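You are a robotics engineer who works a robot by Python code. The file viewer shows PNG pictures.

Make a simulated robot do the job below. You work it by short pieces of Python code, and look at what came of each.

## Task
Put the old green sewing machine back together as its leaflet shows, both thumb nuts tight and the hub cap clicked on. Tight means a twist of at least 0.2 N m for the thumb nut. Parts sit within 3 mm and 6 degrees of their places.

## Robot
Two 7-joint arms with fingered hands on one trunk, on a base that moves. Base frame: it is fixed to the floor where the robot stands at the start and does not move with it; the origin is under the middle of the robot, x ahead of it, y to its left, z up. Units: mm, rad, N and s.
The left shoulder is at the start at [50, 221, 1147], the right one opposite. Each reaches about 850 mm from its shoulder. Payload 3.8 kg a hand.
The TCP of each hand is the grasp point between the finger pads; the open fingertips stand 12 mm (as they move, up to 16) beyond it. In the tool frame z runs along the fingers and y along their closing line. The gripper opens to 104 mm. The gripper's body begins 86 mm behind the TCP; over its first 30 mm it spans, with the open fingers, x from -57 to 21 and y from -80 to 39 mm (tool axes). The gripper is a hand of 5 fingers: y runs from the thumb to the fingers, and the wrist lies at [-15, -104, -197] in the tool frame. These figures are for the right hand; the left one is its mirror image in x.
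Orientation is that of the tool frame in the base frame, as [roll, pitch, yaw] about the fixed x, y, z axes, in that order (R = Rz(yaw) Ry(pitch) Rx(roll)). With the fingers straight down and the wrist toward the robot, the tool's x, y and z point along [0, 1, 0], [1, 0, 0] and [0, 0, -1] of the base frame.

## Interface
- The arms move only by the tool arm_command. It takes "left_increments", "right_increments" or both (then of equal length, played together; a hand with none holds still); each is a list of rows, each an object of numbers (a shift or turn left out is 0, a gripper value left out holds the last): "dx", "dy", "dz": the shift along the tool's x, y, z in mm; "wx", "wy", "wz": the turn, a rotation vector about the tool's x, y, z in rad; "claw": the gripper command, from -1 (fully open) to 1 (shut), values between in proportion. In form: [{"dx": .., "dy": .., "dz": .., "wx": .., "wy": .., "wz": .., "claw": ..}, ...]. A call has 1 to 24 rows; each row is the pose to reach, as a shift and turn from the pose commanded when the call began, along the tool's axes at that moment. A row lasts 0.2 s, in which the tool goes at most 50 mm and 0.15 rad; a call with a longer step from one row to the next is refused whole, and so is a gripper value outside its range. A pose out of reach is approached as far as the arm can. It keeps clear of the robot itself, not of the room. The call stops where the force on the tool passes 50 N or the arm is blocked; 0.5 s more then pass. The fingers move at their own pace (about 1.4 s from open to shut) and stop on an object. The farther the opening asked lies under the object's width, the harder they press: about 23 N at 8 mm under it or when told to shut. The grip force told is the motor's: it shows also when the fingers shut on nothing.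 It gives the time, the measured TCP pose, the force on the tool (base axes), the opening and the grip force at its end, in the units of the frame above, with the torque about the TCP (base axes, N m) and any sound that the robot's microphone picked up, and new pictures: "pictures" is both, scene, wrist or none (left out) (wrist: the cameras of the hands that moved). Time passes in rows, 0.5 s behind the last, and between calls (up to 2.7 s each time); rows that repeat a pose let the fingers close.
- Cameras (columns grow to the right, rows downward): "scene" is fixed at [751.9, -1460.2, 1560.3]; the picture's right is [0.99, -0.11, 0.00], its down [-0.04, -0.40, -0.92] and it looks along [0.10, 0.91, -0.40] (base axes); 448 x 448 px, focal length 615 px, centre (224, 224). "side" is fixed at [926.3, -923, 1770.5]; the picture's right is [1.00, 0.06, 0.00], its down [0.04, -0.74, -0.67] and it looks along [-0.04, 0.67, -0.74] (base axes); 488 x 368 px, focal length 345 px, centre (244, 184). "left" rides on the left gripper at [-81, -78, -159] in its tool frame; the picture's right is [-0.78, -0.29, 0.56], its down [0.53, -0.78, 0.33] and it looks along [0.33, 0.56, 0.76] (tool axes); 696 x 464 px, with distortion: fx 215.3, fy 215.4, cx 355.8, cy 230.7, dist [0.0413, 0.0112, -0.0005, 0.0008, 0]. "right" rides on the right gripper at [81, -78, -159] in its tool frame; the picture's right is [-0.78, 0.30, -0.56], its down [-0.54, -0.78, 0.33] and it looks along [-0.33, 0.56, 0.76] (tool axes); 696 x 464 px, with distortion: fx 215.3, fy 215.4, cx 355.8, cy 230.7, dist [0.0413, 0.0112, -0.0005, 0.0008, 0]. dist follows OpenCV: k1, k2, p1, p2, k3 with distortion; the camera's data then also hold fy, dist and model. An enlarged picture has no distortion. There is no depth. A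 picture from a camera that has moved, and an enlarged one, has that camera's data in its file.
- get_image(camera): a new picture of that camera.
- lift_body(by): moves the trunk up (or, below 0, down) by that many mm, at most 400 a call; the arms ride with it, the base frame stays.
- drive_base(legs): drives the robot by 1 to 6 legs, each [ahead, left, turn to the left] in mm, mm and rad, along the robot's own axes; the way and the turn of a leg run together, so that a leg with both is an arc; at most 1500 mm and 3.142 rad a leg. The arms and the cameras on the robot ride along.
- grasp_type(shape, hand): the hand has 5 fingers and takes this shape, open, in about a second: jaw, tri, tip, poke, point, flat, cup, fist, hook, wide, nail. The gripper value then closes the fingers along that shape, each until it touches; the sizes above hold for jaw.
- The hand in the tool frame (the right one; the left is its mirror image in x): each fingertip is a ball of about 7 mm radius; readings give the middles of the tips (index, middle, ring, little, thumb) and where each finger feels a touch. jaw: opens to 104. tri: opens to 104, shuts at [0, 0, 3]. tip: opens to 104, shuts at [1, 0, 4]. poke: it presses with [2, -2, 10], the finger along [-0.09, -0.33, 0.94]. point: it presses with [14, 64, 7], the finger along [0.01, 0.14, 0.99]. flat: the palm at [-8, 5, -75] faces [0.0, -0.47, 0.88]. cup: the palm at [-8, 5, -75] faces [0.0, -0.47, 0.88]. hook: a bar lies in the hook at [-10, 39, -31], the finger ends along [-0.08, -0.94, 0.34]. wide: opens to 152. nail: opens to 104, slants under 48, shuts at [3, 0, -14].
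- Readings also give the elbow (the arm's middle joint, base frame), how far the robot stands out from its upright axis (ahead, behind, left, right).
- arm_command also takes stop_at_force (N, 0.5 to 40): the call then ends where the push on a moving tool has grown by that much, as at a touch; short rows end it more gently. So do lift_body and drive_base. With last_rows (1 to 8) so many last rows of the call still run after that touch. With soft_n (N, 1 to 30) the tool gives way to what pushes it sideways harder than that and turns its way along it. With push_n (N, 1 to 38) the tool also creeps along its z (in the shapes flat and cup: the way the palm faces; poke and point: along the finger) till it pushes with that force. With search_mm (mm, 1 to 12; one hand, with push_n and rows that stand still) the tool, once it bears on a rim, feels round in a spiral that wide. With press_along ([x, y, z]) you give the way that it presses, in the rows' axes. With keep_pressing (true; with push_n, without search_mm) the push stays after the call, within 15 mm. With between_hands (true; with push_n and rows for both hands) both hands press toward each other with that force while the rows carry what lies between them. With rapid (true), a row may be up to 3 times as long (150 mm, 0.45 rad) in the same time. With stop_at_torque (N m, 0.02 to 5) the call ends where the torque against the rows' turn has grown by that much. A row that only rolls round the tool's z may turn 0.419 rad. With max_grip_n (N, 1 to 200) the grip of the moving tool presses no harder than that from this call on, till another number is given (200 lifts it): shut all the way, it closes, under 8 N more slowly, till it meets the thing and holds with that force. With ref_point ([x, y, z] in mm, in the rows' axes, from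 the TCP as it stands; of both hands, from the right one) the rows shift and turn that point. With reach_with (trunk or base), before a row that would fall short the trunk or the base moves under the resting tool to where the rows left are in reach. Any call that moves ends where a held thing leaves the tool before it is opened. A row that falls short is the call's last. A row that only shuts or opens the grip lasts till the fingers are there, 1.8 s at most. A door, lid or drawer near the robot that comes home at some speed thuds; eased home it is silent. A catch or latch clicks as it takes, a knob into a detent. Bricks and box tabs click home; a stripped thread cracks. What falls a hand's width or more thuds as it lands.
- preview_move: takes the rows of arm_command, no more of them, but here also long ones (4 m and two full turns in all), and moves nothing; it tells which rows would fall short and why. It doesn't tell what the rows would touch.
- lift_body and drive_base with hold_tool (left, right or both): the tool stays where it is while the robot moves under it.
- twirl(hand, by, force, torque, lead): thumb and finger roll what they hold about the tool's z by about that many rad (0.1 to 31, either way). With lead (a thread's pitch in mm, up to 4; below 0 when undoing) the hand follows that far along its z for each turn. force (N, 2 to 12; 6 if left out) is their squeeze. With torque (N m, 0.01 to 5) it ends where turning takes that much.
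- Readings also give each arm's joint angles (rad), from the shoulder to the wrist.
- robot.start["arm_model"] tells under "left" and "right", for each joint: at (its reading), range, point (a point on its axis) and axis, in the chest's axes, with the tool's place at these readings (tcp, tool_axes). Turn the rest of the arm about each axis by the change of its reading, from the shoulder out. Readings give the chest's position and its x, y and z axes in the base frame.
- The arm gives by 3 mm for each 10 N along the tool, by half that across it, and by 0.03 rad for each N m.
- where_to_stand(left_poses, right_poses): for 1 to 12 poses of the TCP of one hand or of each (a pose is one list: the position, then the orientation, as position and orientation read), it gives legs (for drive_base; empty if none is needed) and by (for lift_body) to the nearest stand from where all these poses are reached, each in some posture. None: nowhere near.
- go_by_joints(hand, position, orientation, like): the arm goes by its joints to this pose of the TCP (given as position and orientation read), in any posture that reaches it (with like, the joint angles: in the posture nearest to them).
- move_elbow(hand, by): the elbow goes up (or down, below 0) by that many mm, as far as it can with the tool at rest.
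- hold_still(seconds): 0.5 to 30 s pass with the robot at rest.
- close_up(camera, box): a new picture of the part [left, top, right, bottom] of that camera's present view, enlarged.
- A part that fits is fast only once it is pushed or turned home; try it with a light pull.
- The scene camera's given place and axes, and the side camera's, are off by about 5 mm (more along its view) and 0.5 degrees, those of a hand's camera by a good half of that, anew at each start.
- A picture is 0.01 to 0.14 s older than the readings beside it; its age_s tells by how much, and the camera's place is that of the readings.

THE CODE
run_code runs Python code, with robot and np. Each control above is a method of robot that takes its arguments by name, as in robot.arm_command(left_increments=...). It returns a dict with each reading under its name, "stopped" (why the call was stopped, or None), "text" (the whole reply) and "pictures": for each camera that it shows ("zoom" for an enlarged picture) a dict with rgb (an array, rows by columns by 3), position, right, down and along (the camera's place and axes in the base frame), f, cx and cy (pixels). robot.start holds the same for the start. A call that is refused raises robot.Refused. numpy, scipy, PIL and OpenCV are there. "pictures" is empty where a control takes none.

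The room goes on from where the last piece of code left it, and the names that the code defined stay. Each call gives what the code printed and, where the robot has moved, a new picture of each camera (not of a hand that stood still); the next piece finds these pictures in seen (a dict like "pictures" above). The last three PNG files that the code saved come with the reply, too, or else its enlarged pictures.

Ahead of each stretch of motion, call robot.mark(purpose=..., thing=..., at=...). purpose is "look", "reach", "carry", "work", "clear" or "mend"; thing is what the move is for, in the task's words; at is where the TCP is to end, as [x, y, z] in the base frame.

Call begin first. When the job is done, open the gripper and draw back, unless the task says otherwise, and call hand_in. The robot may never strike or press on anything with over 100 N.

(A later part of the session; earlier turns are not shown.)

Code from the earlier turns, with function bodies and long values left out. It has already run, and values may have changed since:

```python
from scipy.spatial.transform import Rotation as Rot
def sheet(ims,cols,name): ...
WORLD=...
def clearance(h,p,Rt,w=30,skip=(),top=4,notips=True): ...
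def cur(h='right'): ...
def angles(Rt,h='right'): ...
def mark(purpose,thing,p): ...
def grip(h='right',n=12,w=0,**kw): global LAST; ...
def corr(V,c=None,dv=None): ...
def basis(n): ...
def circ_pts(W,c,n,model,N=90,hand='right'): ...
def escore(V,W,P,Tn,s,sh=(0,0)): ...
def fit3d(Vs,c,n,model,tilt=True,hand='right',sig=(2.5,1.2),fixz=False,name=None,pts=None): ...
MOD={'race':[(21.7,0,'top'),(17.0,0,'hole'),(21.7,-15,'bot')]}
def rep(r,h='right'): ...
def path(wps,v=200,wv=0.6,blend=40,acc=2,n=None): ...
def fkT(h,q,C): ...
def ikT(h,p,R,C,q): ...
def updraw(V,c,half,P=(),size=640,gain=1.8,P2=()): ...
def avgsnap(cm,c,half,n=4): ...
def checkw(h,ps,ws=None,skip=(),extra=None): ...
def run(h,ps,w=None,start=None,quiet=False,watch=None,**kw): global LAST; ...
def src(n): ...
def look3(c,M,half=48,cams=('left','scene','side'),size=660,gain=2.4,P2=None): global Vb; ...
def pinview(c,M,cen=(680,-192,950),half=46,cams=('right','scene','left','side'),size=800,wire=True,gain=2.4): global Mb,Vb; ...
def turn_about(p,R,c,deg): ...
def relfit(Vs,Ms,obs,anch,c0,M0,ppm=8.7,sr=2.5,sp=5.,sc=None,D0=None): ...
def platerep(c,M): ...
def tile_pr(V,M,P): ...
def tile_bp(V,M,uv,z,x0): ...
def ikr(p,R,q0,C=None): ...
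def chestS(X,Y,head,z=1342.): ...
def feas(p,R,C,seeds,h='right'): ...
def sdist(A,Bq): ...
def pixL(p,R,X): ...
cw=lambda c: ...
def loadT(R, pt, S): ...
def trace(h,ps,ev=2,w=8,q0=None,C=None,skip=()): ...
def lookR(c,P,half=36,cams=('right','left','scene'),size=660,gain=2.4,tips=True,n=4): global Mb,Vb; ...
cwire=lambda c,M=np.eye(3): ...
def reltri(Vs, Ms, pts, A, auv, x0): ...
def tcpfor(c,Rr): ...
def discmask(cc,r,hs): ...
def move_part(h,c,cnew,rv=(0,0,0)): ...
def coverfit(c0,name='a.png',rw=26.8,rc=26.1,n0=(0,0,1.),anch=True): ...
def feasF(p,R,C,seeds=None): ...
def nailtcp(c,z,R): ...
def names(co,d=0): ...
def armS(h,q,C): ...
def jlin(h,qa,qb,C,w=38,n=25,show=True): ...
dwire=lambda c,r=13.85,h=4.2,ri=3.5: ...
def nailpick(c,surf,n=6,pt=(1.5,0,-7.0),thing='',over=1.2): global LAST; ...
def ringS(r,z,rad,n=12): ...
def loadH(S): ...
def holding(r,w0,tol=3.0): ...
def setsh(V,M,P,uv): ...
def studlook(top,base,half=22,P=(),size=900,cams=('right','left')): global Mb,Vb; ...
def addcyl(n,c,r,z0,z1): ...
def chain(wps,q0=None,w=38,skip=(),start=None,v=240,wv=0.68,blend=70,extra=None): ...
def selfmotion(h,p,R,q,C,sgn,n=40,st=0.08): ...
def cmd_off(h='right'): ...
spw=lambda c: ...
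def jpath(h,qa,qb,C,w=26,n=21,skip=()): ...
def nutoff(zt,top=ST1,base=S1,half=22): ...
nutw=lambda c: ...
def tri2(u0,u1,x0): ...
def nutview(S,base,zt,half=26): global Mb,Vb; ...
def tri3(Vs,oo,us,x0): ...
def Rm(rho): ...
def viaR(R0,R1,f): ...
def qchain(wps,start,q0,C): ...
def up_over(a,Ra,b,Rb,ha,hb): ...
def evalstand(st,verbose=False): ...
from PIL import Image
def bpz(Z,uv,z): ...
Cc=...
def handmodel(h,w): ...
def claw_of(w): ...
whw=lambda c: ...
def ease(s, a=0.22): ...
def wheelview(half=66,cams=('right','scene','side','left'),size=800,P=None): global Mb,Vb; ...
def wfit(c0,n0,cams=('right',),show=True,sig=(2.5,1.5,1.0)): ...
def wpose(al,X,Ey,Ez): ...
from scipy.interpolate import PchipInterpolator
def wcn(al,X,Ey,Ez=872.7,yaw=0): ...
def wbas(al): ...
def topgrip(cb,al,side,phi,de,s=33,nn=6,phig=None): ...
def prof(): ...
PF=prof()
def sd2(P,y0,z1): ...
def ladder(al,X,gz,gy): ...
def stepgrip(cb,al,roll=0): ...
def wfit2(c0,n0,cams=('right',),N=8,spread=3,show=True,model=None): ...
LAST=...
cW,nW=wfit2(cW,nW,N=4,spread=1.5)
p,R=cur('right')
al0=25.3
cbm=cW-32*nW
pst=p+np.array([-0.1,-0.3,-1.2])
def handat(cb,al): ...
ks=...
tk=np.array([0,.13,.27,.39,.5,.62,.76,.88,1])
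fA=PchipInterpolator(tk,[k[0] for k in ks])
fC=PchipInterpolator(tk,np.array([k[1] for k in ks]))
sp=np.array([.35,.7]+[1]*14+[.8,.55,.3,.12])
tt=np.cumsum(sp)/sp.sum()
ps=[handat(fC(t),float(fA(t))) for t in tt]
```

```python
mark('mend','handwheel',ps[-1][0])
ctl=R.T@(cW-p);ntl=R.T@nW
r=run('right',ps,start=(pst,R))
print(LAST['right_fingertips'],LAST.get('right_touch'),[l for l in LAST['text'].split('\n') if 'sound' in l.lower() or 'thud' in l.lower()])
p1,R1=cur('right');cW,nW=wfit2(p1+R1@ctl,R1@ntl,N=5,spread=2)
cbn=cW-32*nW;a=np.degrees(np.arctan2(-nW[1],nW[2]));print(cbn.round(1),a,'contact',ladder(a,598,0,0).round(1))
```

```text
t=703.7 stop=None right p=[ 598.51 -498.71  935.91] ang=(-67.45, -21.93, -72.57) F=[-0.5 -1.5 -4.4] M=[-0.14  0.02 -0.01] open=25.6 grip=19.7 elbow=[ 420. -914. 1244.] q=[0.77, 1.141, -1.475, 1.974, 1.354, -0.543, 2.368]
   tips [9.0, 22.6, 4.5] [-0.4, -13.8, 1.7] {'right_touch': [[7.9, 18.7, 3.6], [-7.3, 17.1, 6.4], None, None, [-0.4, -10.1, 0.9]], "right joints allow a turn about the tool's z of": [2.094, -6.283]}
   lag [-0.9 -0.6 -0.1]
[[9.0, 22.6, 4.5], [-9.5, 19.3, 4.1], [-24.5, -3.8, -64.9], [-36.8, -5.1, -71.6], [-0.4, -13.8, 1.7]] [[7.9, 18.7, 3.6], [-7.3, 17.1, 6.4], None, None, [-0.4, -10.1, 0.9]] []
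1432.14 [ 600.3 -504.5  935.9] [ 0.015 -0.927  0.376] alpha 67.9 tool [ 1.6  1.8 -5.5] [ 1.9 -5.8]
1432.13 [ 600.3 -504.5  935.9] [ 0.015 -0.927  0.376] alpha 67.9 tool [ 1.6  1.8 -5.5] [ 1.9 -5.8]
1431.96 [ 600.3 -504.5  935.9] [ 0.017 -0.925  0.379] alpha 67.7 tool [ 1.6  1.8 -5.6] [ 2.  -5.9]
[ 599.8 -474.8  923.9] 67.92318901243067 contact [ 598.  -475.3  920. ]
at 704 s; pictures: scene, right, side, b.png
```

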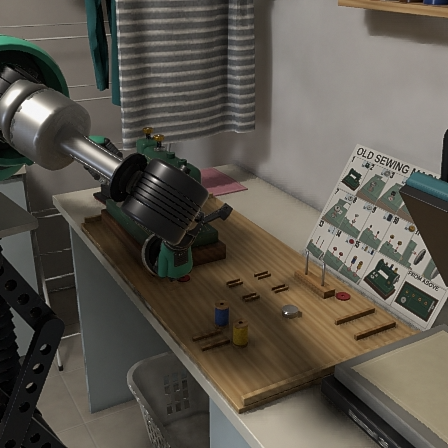

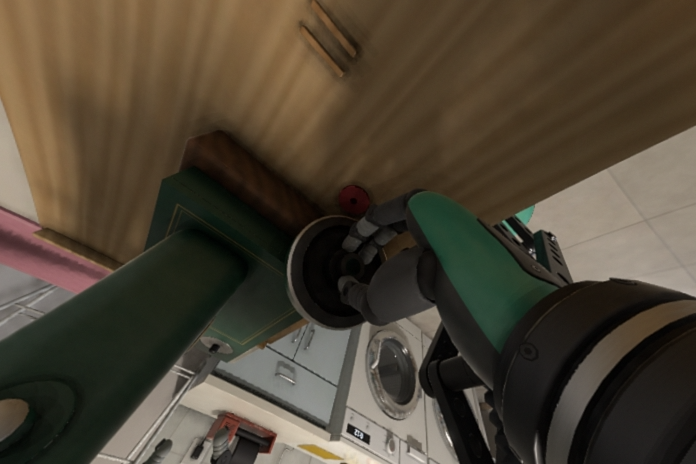

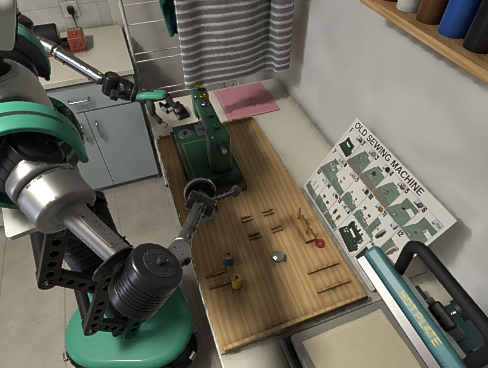

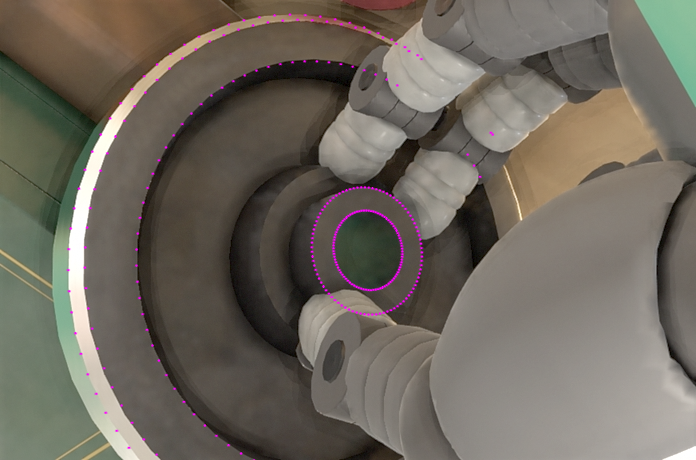

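```python
p,R=cur('right');al0=67.9;cbm=cbn.copy()
ps=[handat(cbm+[0,-0.9*min(1,t*2),dz],al0+8.5*t) for t,dz in((.12,0),(.38,0),(.68,0),(.92,-.3),(1,-1.2),(1,-2.2),(1,-2.8))]
ctl=R.T@(cW-p);ntl=R.T@nW
r=run('right',ps)
print(LAST['right_fingertips'],LAST.get('right_touch'),[l for l in LAST['text'].split('\n') if 'sound' in l.lower() or 'thud' in l.lower()])
p1,R1=cur('right');cW,nW=wfit2(p1+R1@ctl,R1@ntl,N=5,spread=2)
cbn=cW-32*nW;a=np.degrees(np.arctan2(-nW[1],nW[2]));print(cbn.round(1),a,'contact',ladder(a,598,0,0).round(1))
```

```text
t=705.4 stop=None right p=[ 599.58 -501.64  930.06] ang=(-48.5, -41.48, -79.88) F=[ 0.1 -1.8 -2. ] M=[-0.14 -0.02 -0.04] open=25.1 grip=20.2 elbow=[ 411. -914. 1232.] q=[0.672, 1.143, -1.433, 1.887, 1.73, -0.412, 1.955]
   tips [9.0, 22.6, 4.5] [-0.6, -13.6, 0.7] {'right_touch': [[7.8, 17.6, 4.1], [-7.3, 17.5, 6.3], None, None, [-0.6, -10.1, 1.6]], "right joints allow a turn about the tool's z of": [2.269, -0.349]}
   lag [-2.1  0.2 -0.7]
[[9.0, 22.6, 4.5], [-9.5, 19.3, 4.1], [-24.5, -3.8, -64.9], [-36.8, -5.1, -71.6], [-0.6, -13.6, 0.7]] [[7.8, 17.6, 4.1], [-7.3, 17.5, 6.3], None, None, [-0.6, -10.1, 1.6]] []
1450.93 [ 601.1 -507.4  929.3] [ 0.012 -0.971  0.237] alpha 76.3 tool [ 1.4  1.7 -5.6] [ 1.8 -6. ]
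1450.92 [ 601.1 -507.4  929.3] [ 0.012 -0.971  0.237] alpha 76.3 tool [ 1.4  1.7 -5.6] [ 1.8 -6. ]
1450.92 [ 601.1 -507.4  929.3] [ 0.012 -0.971  0.237] alpha 76.3 tool [ 1.4  1.7 -5.6] [ 1.8 -6. ]
[ 600.8 -476.3  921.7] 76.28355472941561 contact [ 598.  -475.5  922.7]
at 705 s; pictures: scene, right, side, b.png
```

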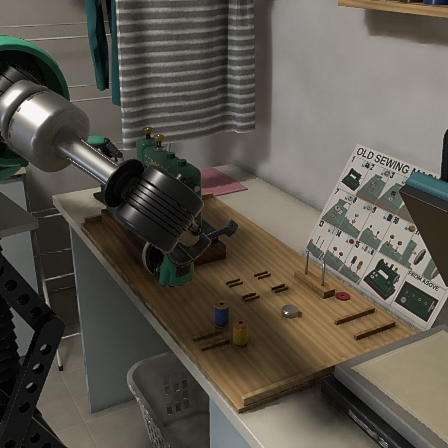

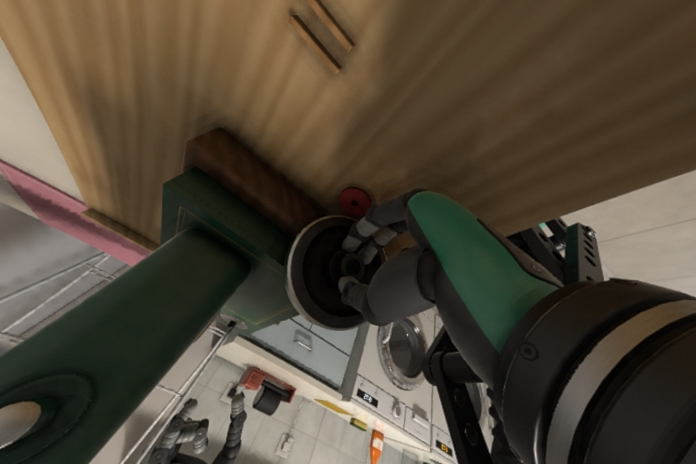

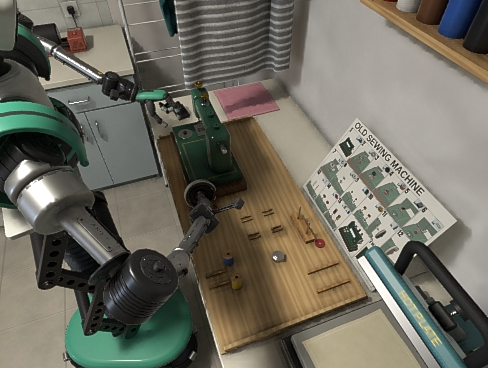

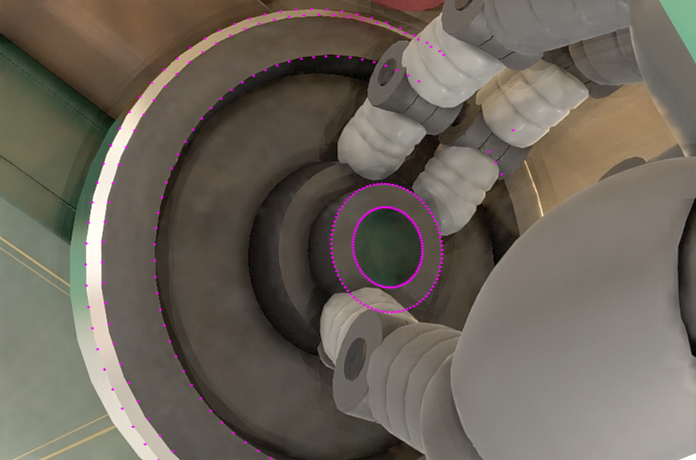

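```python
mark('clear','handwheel',cur('right')[0])
LAST=robot.arm_command(right_increments=[{'claw':claw_of(22)},{'claw':claw_of(30)},{'claw':claw_of(37)},{'claw':claw_of(43)}]);rep(LAST)
print(LAST['right_fingertips'],LAST.get('right_touch'),[l for l in LAST['text'].split('\n') if 'sound' in l.lower() or 'thud' in l.lower()])
cW,nW=wfit2(cW,nW,N=5,spread=2)
cbn=cW-32*nW;a=np.degrees(np.arctan2(-nW[1],nW[2]));print(cbn.round(1),a,'contact',ladder(a,598,0,0).round(1))
lookR(cbn,[],half=66,tips=False,cams=('left','scene'),size=800)
```

```text
t=707.3 stop=None right p=[ 600.75 -502.78  931.78] ang=(-47.64, -42.47, -79.77) F=[-0.5 -4.8  5.8] M=[-0.22  0.05  0.01] open=45.7 grip=0.1 elbow=[ 413. -913. 1233.] q=[0.674, 1.143, -1.431, 1.888, 1.728, -0.412, 1.957]
   tips [8.1, 32.7, 4.4] [-0.2, -29.5, 3.1] {'right_mean force': [1.34, -3.07, 0.89], 'right_touch': [[6.5, 36.0, 12.5], [-10.3, 41.0, 3.3], None, None, None], "right joints allow a turn about the tool's z of": [2.269, -0.349]}
   lag [-3.   1.1 -2.6]
[[8.1, 32.7, 4.4], [-7.7, 29.5, 2.8], [-24.8, -7.1, -58.9], [-37.1, -7.3, -63.9], [-0.2, -29.5, 3.1]] [[6.5, 36.0, 12.5], [-10.3, 41.0, 3.3], None, None, None] []
1488.65 [ 602.1 -507.8  929.5] [ 0.012 -0.964  0.265] alpha 74.6 tool [ 1.   3.  -4.6] [ 2.2 -7.6]
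1488.65 [ 602.1 -507.8  929.5] [ 0.012 -0.964  0.265] alpha 74.6 tool [ 1.   3.  -4.6] [ 2.2 -7.6]
1488.65 [ 602.1 -507.8  929.5] [ 0.012 -0.964  0.265] alpha 74.7 tool [ 1.   3.  -4.6] [ 2.2 -7.6]
[ 601.7 -476.9  921.1] 74.64996342883607 contact [ 598.  -475.7  922.3]
at 707 s; pictures: scene, right, side, b.png, a.png
```

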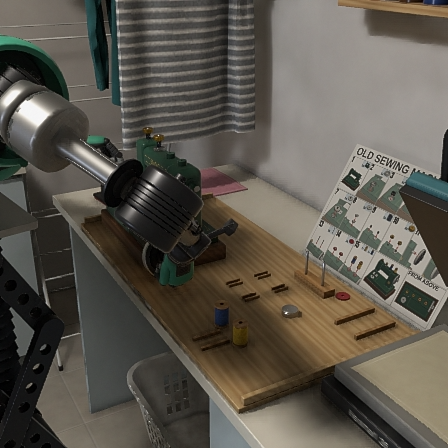

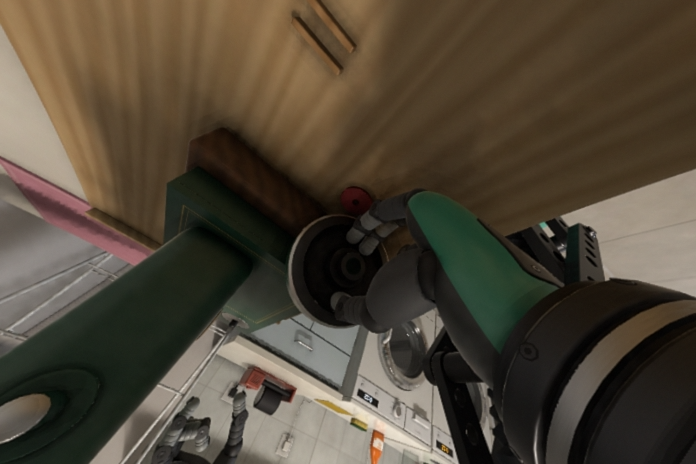

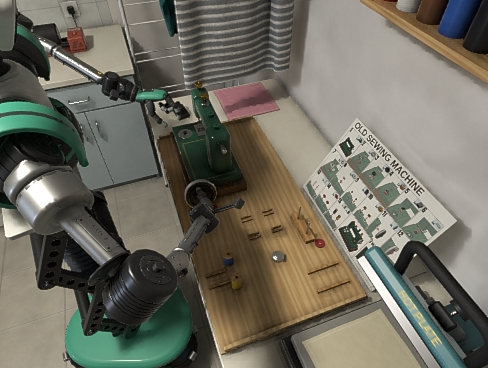

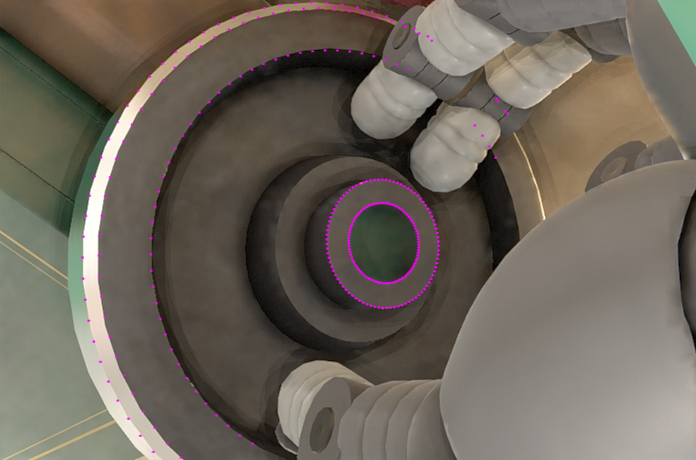

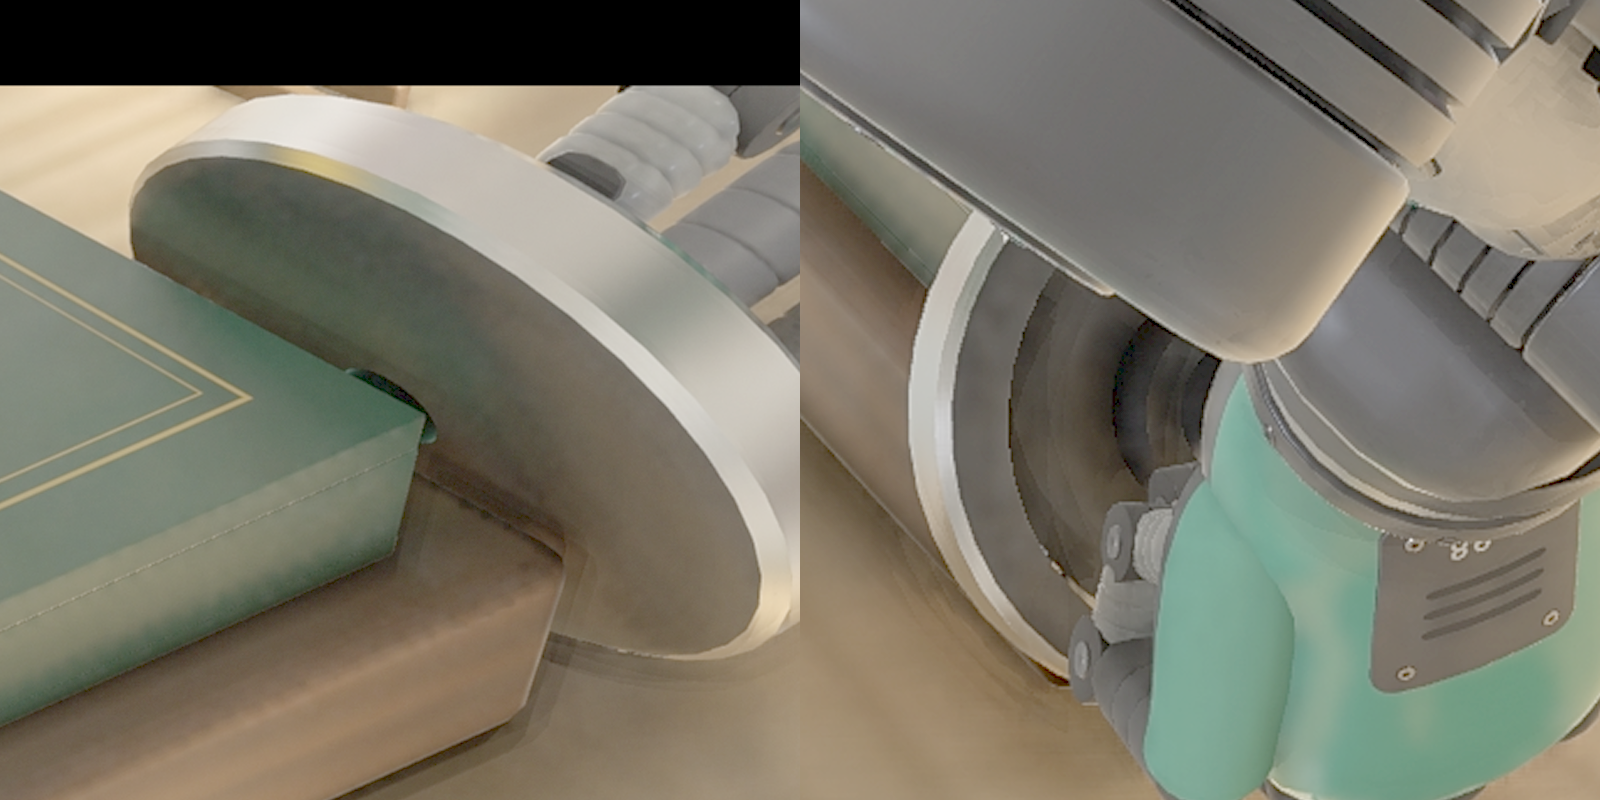

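```python
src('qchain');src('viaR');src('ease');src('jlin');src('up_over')
WORLD['wheel']=([548,-510,872],[655,-461,976],5)
cbw=np.array([601.7,-475.9,922.3]);alw=74.7
pt,Rt_=topgrip(cbw,alw,1,0,15.3,s=33.5,nn=6);print(pt.round(1),angles(Rt_))
p,R=cur('right');print(R.round(2))
```

```text
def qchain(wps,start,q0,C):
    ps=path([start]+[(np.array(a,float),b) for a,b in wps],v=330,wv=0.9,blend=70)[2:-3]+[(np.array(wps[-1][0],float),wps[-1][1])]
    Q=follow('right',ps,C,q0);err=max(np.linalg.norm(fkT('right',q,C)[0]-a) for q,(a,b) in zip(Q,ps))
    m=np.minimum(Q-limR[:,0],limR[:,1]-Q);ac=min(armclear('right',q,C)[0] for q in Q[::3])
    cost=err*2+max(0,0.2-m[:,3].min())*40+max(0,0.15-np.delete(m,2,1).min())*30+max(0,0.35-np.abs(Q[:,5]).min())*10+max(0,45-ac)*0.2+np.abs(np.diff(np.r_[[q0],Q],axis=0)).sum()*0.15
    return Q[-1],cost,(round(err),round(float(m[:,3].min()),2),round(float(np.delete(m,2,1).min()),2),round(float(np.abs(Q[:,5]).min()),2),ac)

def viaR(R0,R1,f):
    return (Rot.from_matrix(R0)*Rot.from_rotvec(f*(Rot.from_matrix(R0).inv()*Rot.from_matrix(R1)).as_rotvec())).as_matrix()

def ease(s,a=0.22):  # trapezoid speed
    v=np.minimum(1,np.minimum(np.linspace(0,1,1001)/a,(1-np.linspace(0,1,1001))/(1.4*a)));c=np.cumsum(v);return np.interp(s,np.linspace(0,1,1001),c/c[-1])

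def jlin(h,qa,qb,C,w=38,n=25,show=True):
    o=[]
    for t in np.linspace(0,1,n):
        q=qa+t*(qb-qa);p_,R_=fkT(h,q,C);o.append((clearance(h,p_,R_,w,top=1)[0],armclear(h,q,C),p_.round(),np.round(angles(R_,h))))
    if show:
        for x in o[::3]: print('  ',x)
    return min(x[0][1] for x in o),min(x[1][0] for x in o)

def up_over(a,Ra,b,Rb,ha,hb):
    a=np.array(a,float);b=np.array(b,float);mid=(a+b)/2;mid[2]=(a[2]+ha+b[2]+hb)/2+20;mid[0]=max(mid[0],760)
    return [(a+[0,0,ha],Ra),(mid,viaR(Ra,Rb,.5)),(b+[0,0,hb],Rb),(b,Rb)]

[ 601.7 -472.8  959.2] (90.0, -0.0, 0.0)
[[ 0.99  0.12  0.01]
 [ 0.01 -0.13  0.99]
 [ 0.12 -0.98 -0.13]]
at 707 s; pictures: none, as the robot has not moved
```

```python
q0=np.array(LAST['right_joint angles']);ph=pt+[0,0,27]
qh,ok=ikT('right',ph,Rt_,Cc,np.array([0.75,0.9,-1.2,1.93,1.3,-0.85,-0.5]));print(qh.round(2),ok)
pc=p+np.array([-3,1.1,-2.6])
pA=p+[0,0,3]-9*R[:,2];pB=p+[0,0,5]-34*R[:,2]
qB,_=ikT('right',pB,R,Cc,q0)
Rs=[fkT('right',qB+t*(qh-qB),Cc)[1] for t in(.25,.5,.75)]
wps=[(pA,R),(pB,R),([600,-555,972],Rs[0]),([600,-535,1005],Rs[1]),([601,-495,1012],Rs[2]),(ph+[0,0,12],viaR(Rs[2],Rt_,.9)),(ph,Rt_)]
ps,Q,info=chain(wps,w=40,v=200,wv=0.68,blend=45,skip=('wheel',));print(info)
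ps=[(pc+[0.8,-.4,2.5],R),(pc+[1.6,-1.2,5.5],R)]+ps
hc=checkw('right',ps,[38]*len(ps));print(hc[5:])
```

```text
[ 0.8   0.91 -1.18  1.96  1.37 -0.93 -0.54] True
{'n': 29, 'err': 0.0, 'm': 0.55, 'dq': 0.16, 'q6min': 0.42, 'arm': (113, 'blue'), 'hand': ('palm/pillar', 10.5), 'end': [0.86, 0.92, -1.26, 1.96, 1.39, -0.9, -0.53]}
31 rows; hand [-21, -21, -16, -3, 13, 17, 21, 26, 30, 31, 30, 25, 20, 15, 13, 12, 12, 13, 16, 18, 20, 21, 21, 15, 15, 14, 10, 4, 1, 0, 0] ('tips/wheel', -21.8) arm (113, 'blue') ikerr 0.0 margin 0.54 end [ 0.87  0.92 -1.26  1.97  1.4  -0.9  -0.52]
  steps 18 0.134 every row is in reach
[('tips/wheel', 17.2), ('tips/wheel', 21.6), ('tips/wheel', 26.7), ('tips/wheel', 30.0), ('tips/wheel', 31.4), ('tips/wheel', 30.0), ('tips/wheel', 25.7), ('tips/wheel', 20.7), ('tips/wheel', 15.9), ('tips/wheel', 13.2), ('tips/wheel', 12.5), ('tips/wheel', 12.4), ('tips/wheel', 13.4), ('tips/wheel', 16.0), ('tips/wheel', 18.5), ('tips/wheel', 20.9), ('tips/wheel', 21.9), ('ring/shaft', 21.1), ('palm/shaft', 15.3), ('palm/shaft', 15.1), ('tips/wheel', 14.5), ('palm/pillar', 10.5), ('tips/wheel', 4.5), ('tips/wheel', 1.3), ('tips/wheel', 0.1), ('tips/wheel', -0.3)]
at 707 s; pictures: scene, side
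```

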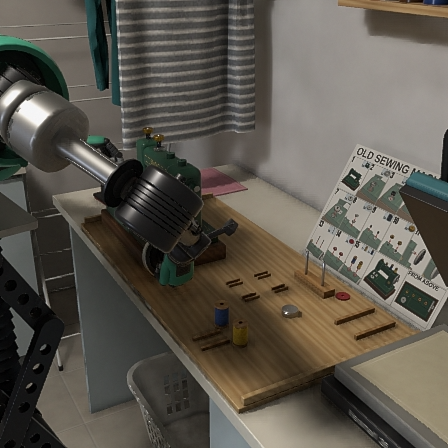

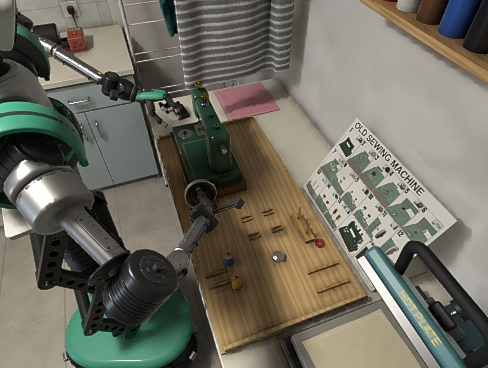

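```python
pt,Rt_=topgrip(cbw,alw,1,8,15.3,s=33.5,nn=6);ph=pt-28*Rt_[:,2]
qh,ok=ikT('right',ph,Rt_,Cc,qh);Rs=[fkT('right',qB+t*(qh-qB),Cc)[1] for t in(.25,.5,.75)]
wps=[(pA,R),(pB,R),([598,-556,975],Rs[0]),([595,-535,1010],Rs[1]),([591,-495,1016],Rs[2]),(ph-14*Rt_[:,2],viaR(Rs[2],Rt_,.9)),(ph,Rt_)]
ps,Q,info=chain(wps,w=40,v=200,wv=0.68,blend=45,skip=('wheel',));print(info)
ps=[(pc+[0.8,-.4,2.5],R),(pc+[1.6,-1.2,5.5],R)]+ps
mark('mend','handwheel',ph)
r=run('right',ps,w=[38]*len(ps),start=(pc,R),watch=0.5)
print([l for l in LAST['text'].split('\n') if 'sound' in l.lower() or 'thud' in l.lower()])
cW,nW=wfit2(cbw+32*wbas(alw)[2],wbas(alw)[2],N=6,spread=2.5)
cbn=cW-32*nW;print(cbn.round(1))
lookR(cbn+[0,5,42],[],half=45,tips=True,cams=('right','left','scene'),size=660)
```

```text
{'n': 30, 'err': 0.0, 'm': 0.43, 'dq': 0.16, 'q6min': 0.42, 'arm': (113, 'blue'), 'hand': ('palm/pillar', 25.0), 'end': [0.86, 0.97, -1.3, 2.07, 1.22, -0.83, -0.47]}
t=714.2 stop=None right p=[ 592.08 -471.97  985.52] ang=(92.16, 7.67, -0.16) F=[-0.2 -0.   0.9] M=[ 0.02 -0.01  0.  ] open=38.6 grip=0.1 elbow=[ 458. -874. 1232.] q=[0.876, 0.976, -1.309, 2.082, 1.23, -0.833, -0.466]
   tips [8.5, 25.5, 3.9] [0.1, -27.0, 3.8] {"right joints allow a turn about the tool's z of": [2.618, -3.142]}
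   lag [ 0.8 -0.8  1.6]
[]
1737.46 [ 607.3 -503.7  932.4] [-0.018 -0.824  0.566] alpha 55.5 tool [ -6.8 -32.1  54.6] [ -1.5 -47.2]
1150.7 [ 607.9 -502.3  930.9] [ 0.075 -0.886  0.458] alpha 62.6 tool [ -7.2 -30.7  56.1] [ -5.8 -50.9]
1040.18 [ 607.  -504.9  932.4] [ 0.018 -0.925  0.38 ] alpha 67.6 tool [ -6.5 -33.3  54.5] [ -1.9 -53. ]
[ 607.9 -477.3  914.3]
at 714 s; pictures: scene, right, side, b.png, a.png
```

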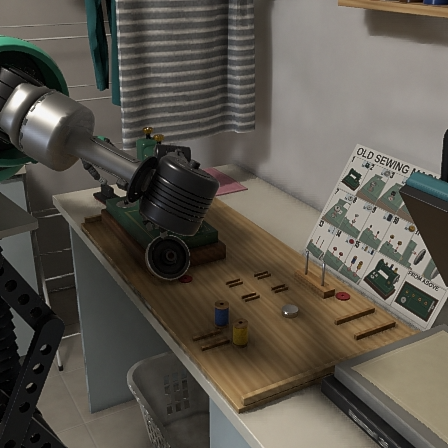

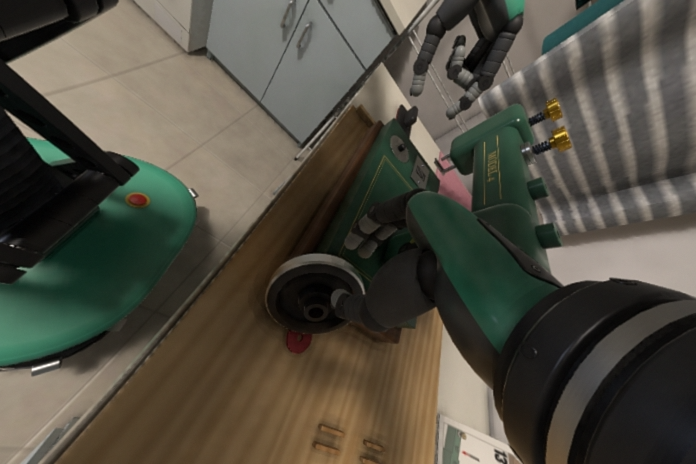

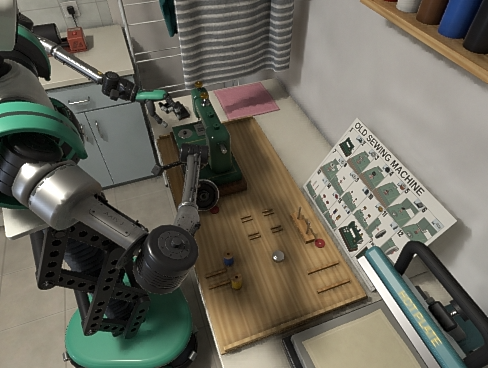

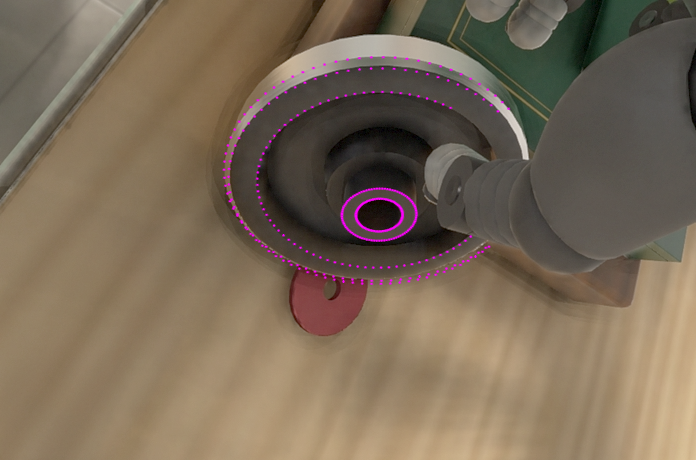

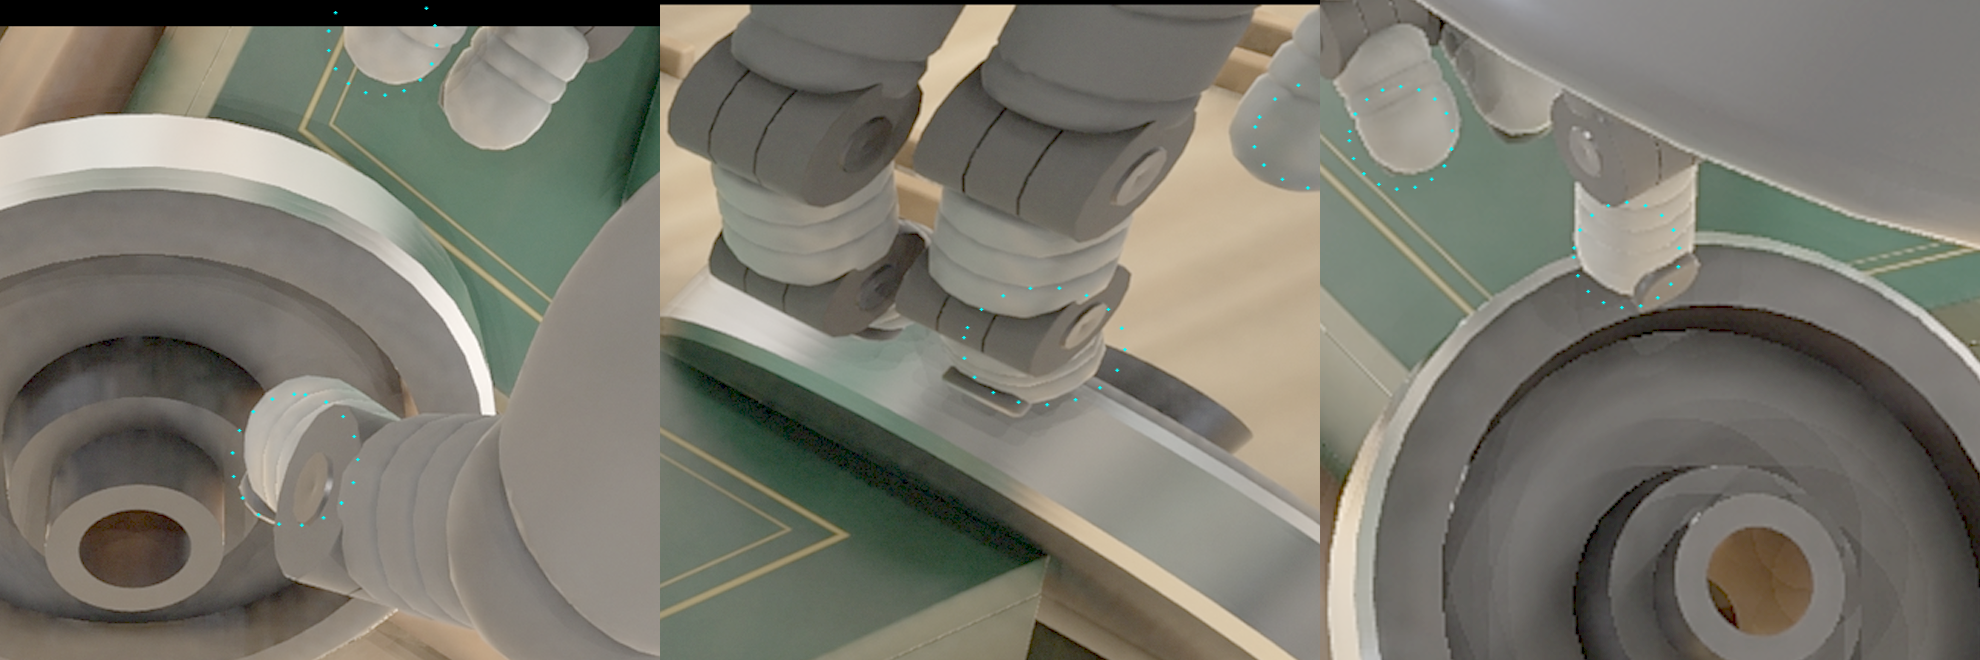

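```python
cW,nW=wfit2(cW,nW,N=4,spread=1.5,show=False)
cW2,nW2=wfit2(cW,nW,cams=('right','scene'),N=4,spread=1.5)
for c_,n_ in((cW,nW),(cW2,nW2)):
    cbn=c_-32*n_;a=np.degrees(np.arctan2(-n_[1],n_[2]));print(cbn.round(1),round(a,1),'contact',ladder(a,608,0,0).round(1))
```

```text
1772.09 [ 607.5 -503.6  932.1] [-0.015 -0.822  0.569] alpha 55.3 tool [ -6.9 -32.1  55. ] [ -1.7 -47.1]
1764.76 [ 607.5 -503.6  932.1] [-0.015 -0.822  0.569] alpha 55.3 tool [ -6.9 -32.1  55. ] [ -1.7 -47.1]
1764.75 [ 607.5 -503.6  932.1] [-0.016 -0.822  0.569] alpha 55.3 tool [ -6.9 -32.1  54.9] [ -1.7 -47.1]
3632.59 [ 608.8 -503.2  931.3] [ 0.005 -0.813  0.582] alpha 54.4 tool [ -8.1 -31.7  55.9] [ -3.  -46.7]
3632.59 [ 608.8 -503.2  931.3] [ 0.005 -0.813  0.582] alpha 54.4 tool [ -8.1 -31.7  55.9] [ -3.  -46.7]
3632.27 [ 608.8 -503.2  931.3] [ 0.005 -0.813  0.582] alpha 54.4 tool [ -8.1 -31.7  55.9] [ -3.  -46.6]
[ 608.  -477.3  913.8] 55.3 contact [ 608.  -481.6  913.9]
[ 608.6 -477.2  912.7] 54.4 contact [ 608.  -482.   913.4]
at 714 s; pictures: b.png
```

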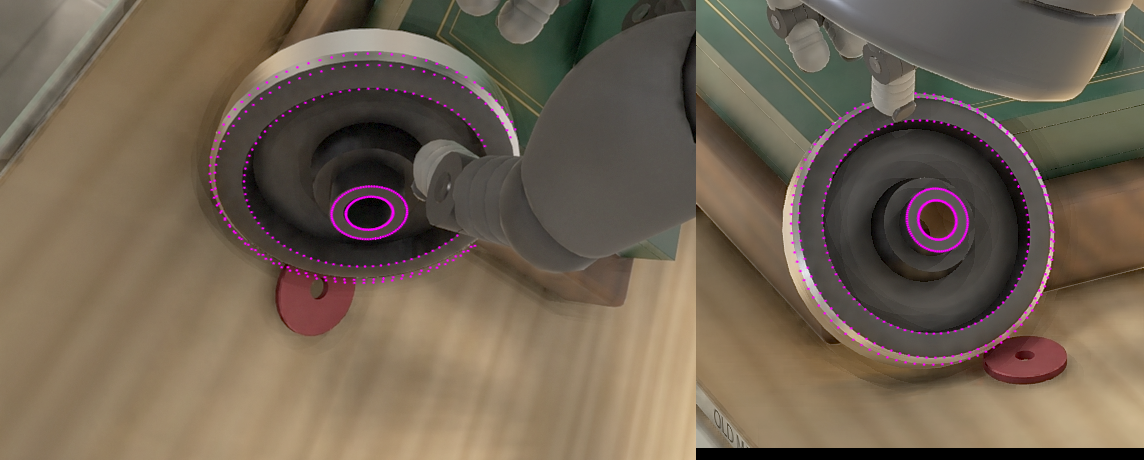

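```python
def wwire(cb,al,N=48):
    ex,u_,n_=wbas(al);tt=np.linspace(0,2*np.pi,N,endpoint=False);e=np.cos(tt)[:,None]*ex+np.sin(tt)[:,None]*u_
    return np.r_[cb+50.1*e,cb+17*n_+52.25*e,cb+20*n_+41*e,cb+32*n_+12*e[::3]]
bedw=np.r_[np.linspace([586,-461.7,942.7],[680,-461.7,942.7],25),np.linspace([586,-461.7,942.7],[586,-400,942.7],16),np.linspace([586,-461.7,942.7],[586,-461.7,913.3],8),np.linspace([571,-478.1,913.3],[571,-400,913.3],16),np.linspace([571,-478.1,913.3],[571,-478.1,872.7],10)]
c=np.array([605,-480,925.]);Vb=[avgsnap(cm,c,80) for cm in('right','left','scene','side')]
ims=[]
for V in Vb: ims.append(updraw(V,c,66,P=wwire(np.array([608,-477.3,913.8]),55.3),P2=bedw,size=900,gain=2.2)[0])
sheet(ims,2,'a.png')
```

```text
at 714 s; pictures: a.png
```

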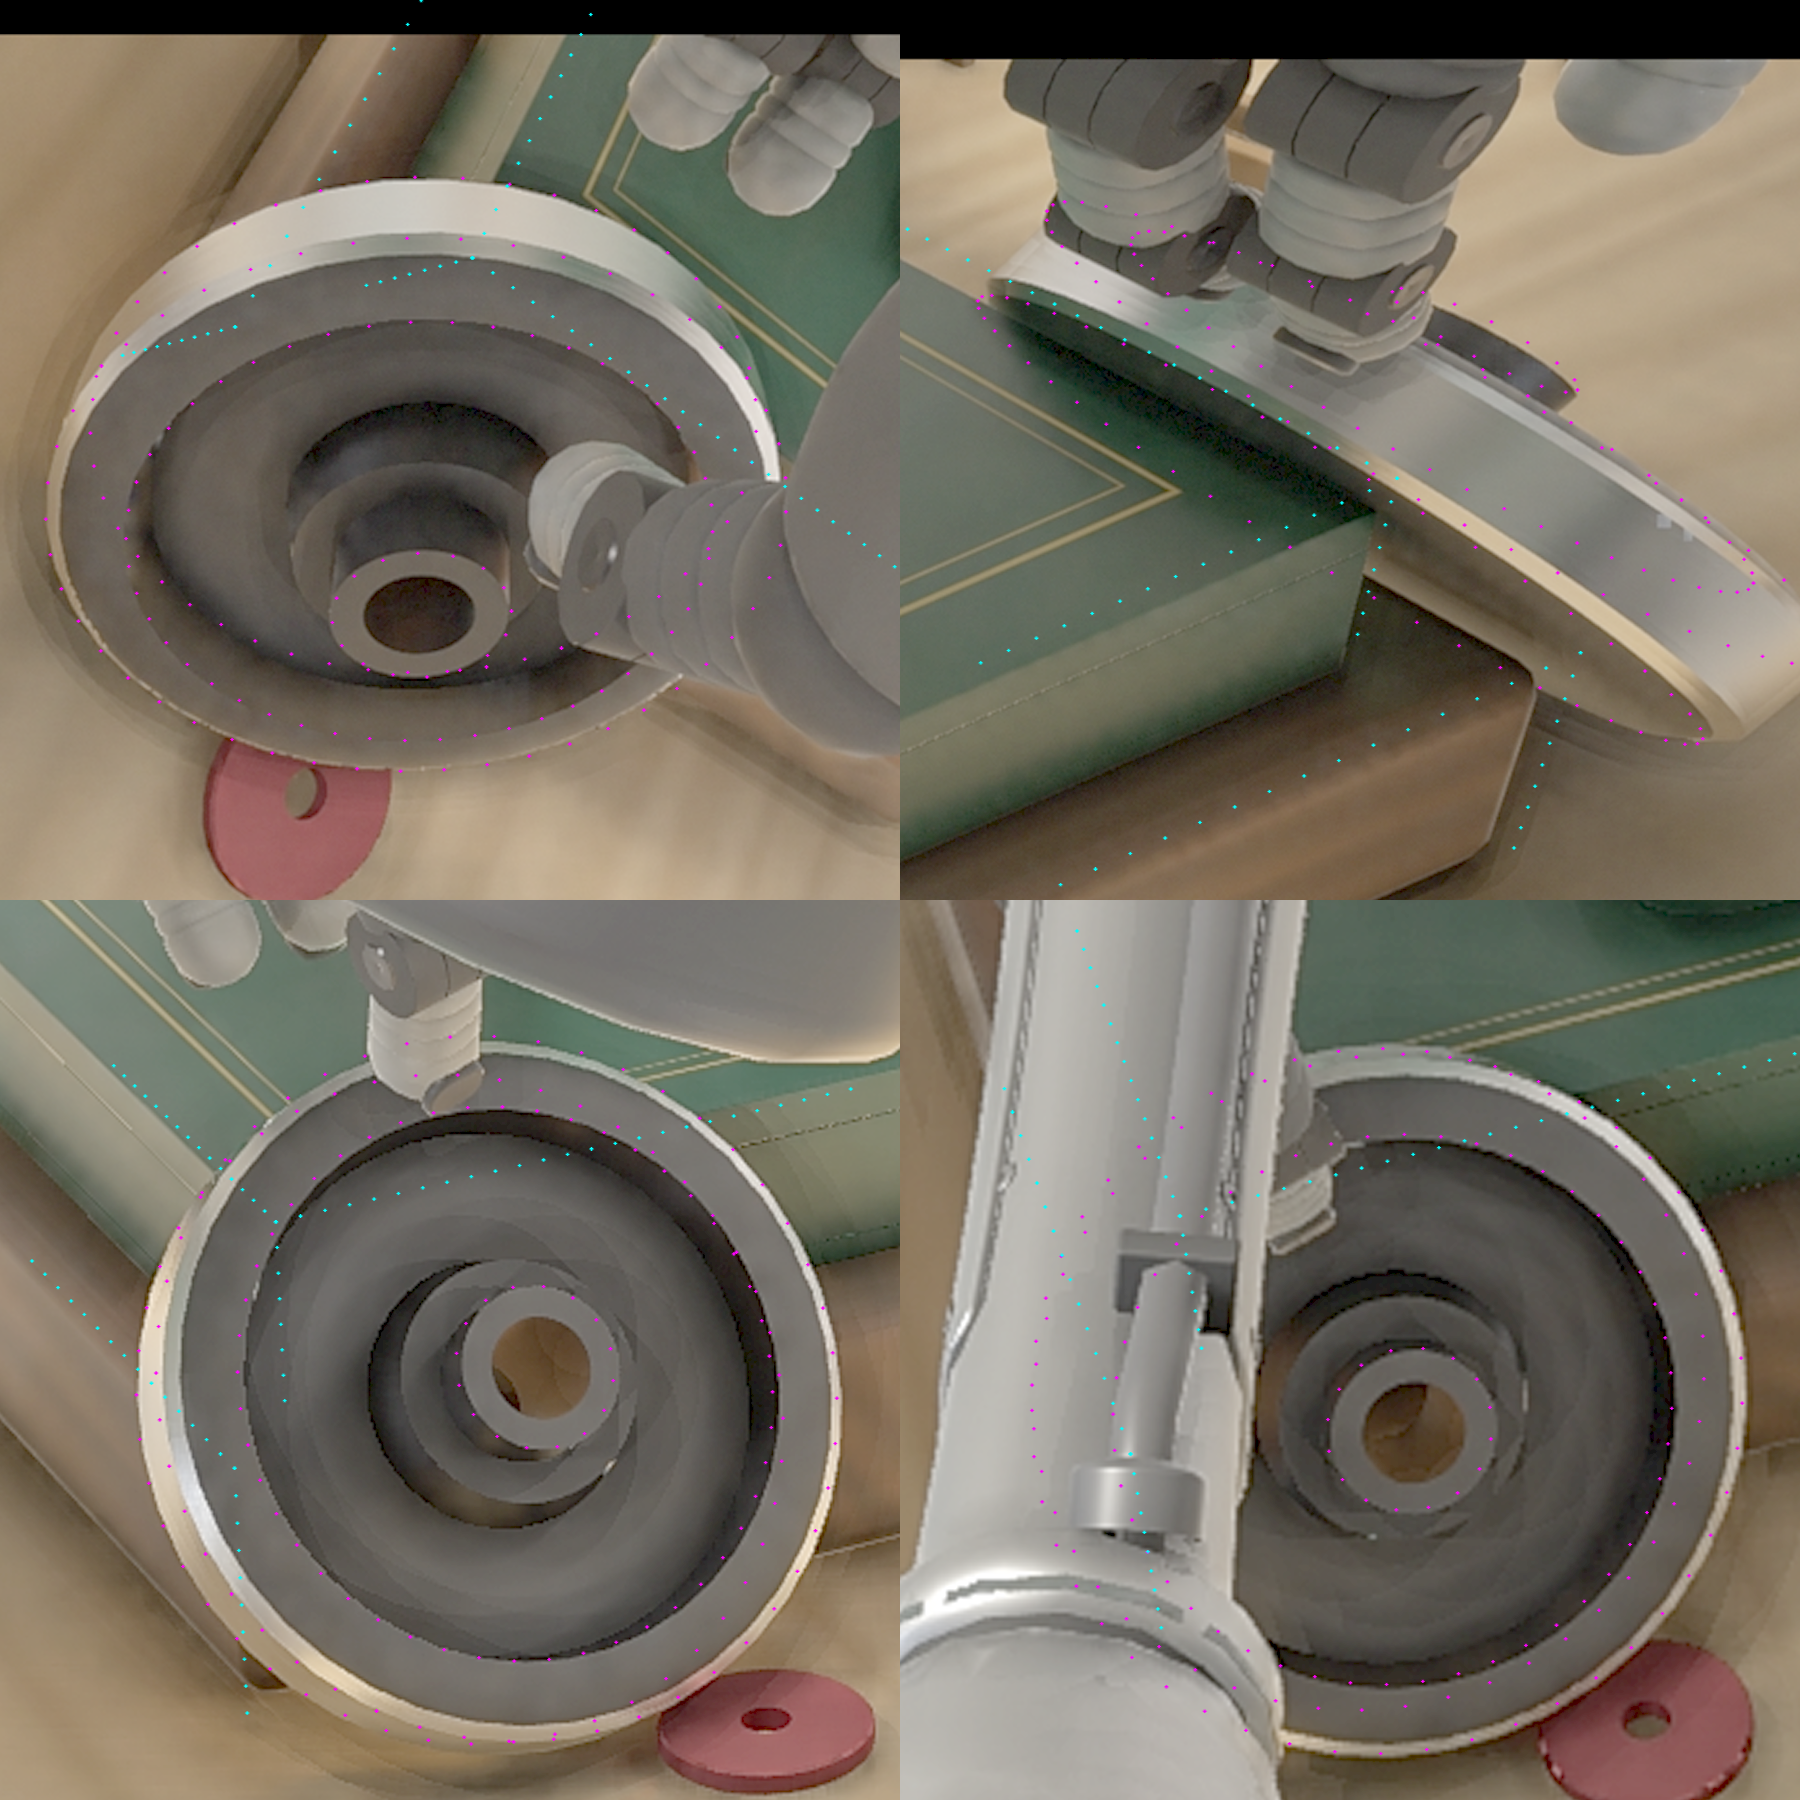

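```python
alw=57;cbw=np.array([608,-478.5,914.8]);WORLD.pop('wheel',None)
for phi in(10,13,16):
    _,Rg=topgrip(cbw,alw,1,phi,31)
    ex,u_,n_=wbas(alw);pgd=np.radians(phi*.6)
    f=np.array([[8.5,25.5,3.9],[-8.7,26,4.3],[0.1,-27,3.8]])
    pg=np.array([608-46*np.sin(pgd),-462.8,0]);pg[2]=952.0-(f[:2]@Rg.T)[:,2].min()
    print(phi,angles(Rg),pg.round(1),(pg+f@Rg.T).round(1).tolist(),clearance('right',pg,Rg,38,top=3,notips=False),ikT('right',pg,Rg,Cc,np.array(LAST['right_joint angles']))[0].round(2))
```

```text
10 (95.14, 8.38, -2.38) [ 603.2 -462.8  958.2] [[593.1, -438.3, 952.0], [610.1, -436.2, 954.1], [606.1, -489.8, 955.5]] [('tips/bed', 3.4), ('index/bed', 18.3), ('little/pillar', 20.6)] [ 0.87  0.88 -1.35  1.96  1.21 -0.83 -0.55]
13 (96.66, 10.89, -2.63) [ 601.8 -462.8  958.6] [[591.3, -438.6, 952.0], [608.1, -436.0, 954.8], [605.5, -489.7, 956.1]] [('tips/bed', 3.8), ('index/bed', 18.4), ('little/pillar', 24.6)] [ 0.86  0.89 -1.36  1.99  1.17 -0.81 -0.56]
16 (98.17, 13.38, -2.96) [ 600.3 -462.8  959.1] [[589.5, -438.9, 952.0], [606.0, -435.9, 955.6], [605.0, -489.6, 956.7]] [('tips/bed', 4.1), ('index/bed', 18.5), ('little/pillar', 28.6)] [ 0.86  0.9  -1.36  2.01  1.12 -0.8  -0.57]
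at 714 s; pictures: none, as the robot has not moved
```

```python
_,Rg=topgrip(cbw,alw,1,9,31);pg=np.array([603.8,-463.3,957.3])
p,R=cur('right');mark('reach','handwheel',pg)
ps=path([(p,R),(pg+[-1.5,0,19],viaR(R,Rg,.85)),(pg+[0,0,7],Rg)],v=70,blend=8)
r=run('right',ps,quiet=True)
r=run('right',path([ps[-1],(pg,Rg)],n=3),start=ps[-1],stop_at_force=2.5)
print(LAST['right_fingertips'],LAST.get('right_touch'))
cW,nW=wfit2(cW,nW,N=4,spread=1.5,show=False)
lookR(np.array([604,-460,955.]),[],half=42,tips=False,cams=('right','left','scene'),size=660)
```

```text
t=716.6 stop=None right p=[ 605.55 -463.61  957.13] ang=(94.68, 7.57, -2.08) F=[ 0.3 -0.1  0. ] M=[0.01 0.01 0.03] open=38.6 grip=0.2 elbow=[ 471. -858. 1217.] q=[0.873, 0.888, -1.335, 1.965, 1.236, -0.843, -0.55]
   tips [8.5, 25.5, 3.9] [0.1, -27.0, 3.8] {"right joints allow a turn about the tool's z of": [2.618, -2.967]}
   lag [-1.  -0.7  1.9]
[[8.5, 25.5, 3.9], [-7.9, 26.1, 4.2], [-25.7, -7.3, -54.8], [-36.1, -8.9, -62.3], [0.1, -27.0, 3.8]] None
1698.29 [ 609.1 -503.6  931.4] [-0.017 -0.824  0.566] alpha 55.5 tool [  3.3 -39.2  27. ] [  0.7 -48.1]
1698.28 [ 609.1 -503.6  931.4] [-0.017 -0.824  0.566] alpha 55.5 tool [  3.3 -39.2  27. ] [  0.7 -48.1]
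1698.28 [ 609.1 -503.6  931.4] [-0.017 -0.824  0.566] alpha 55.5 tool [  3.3 -39.2  27. ] [  0.7 -48.1]
at 717 s; pictures: scene, right, side, a.png
```

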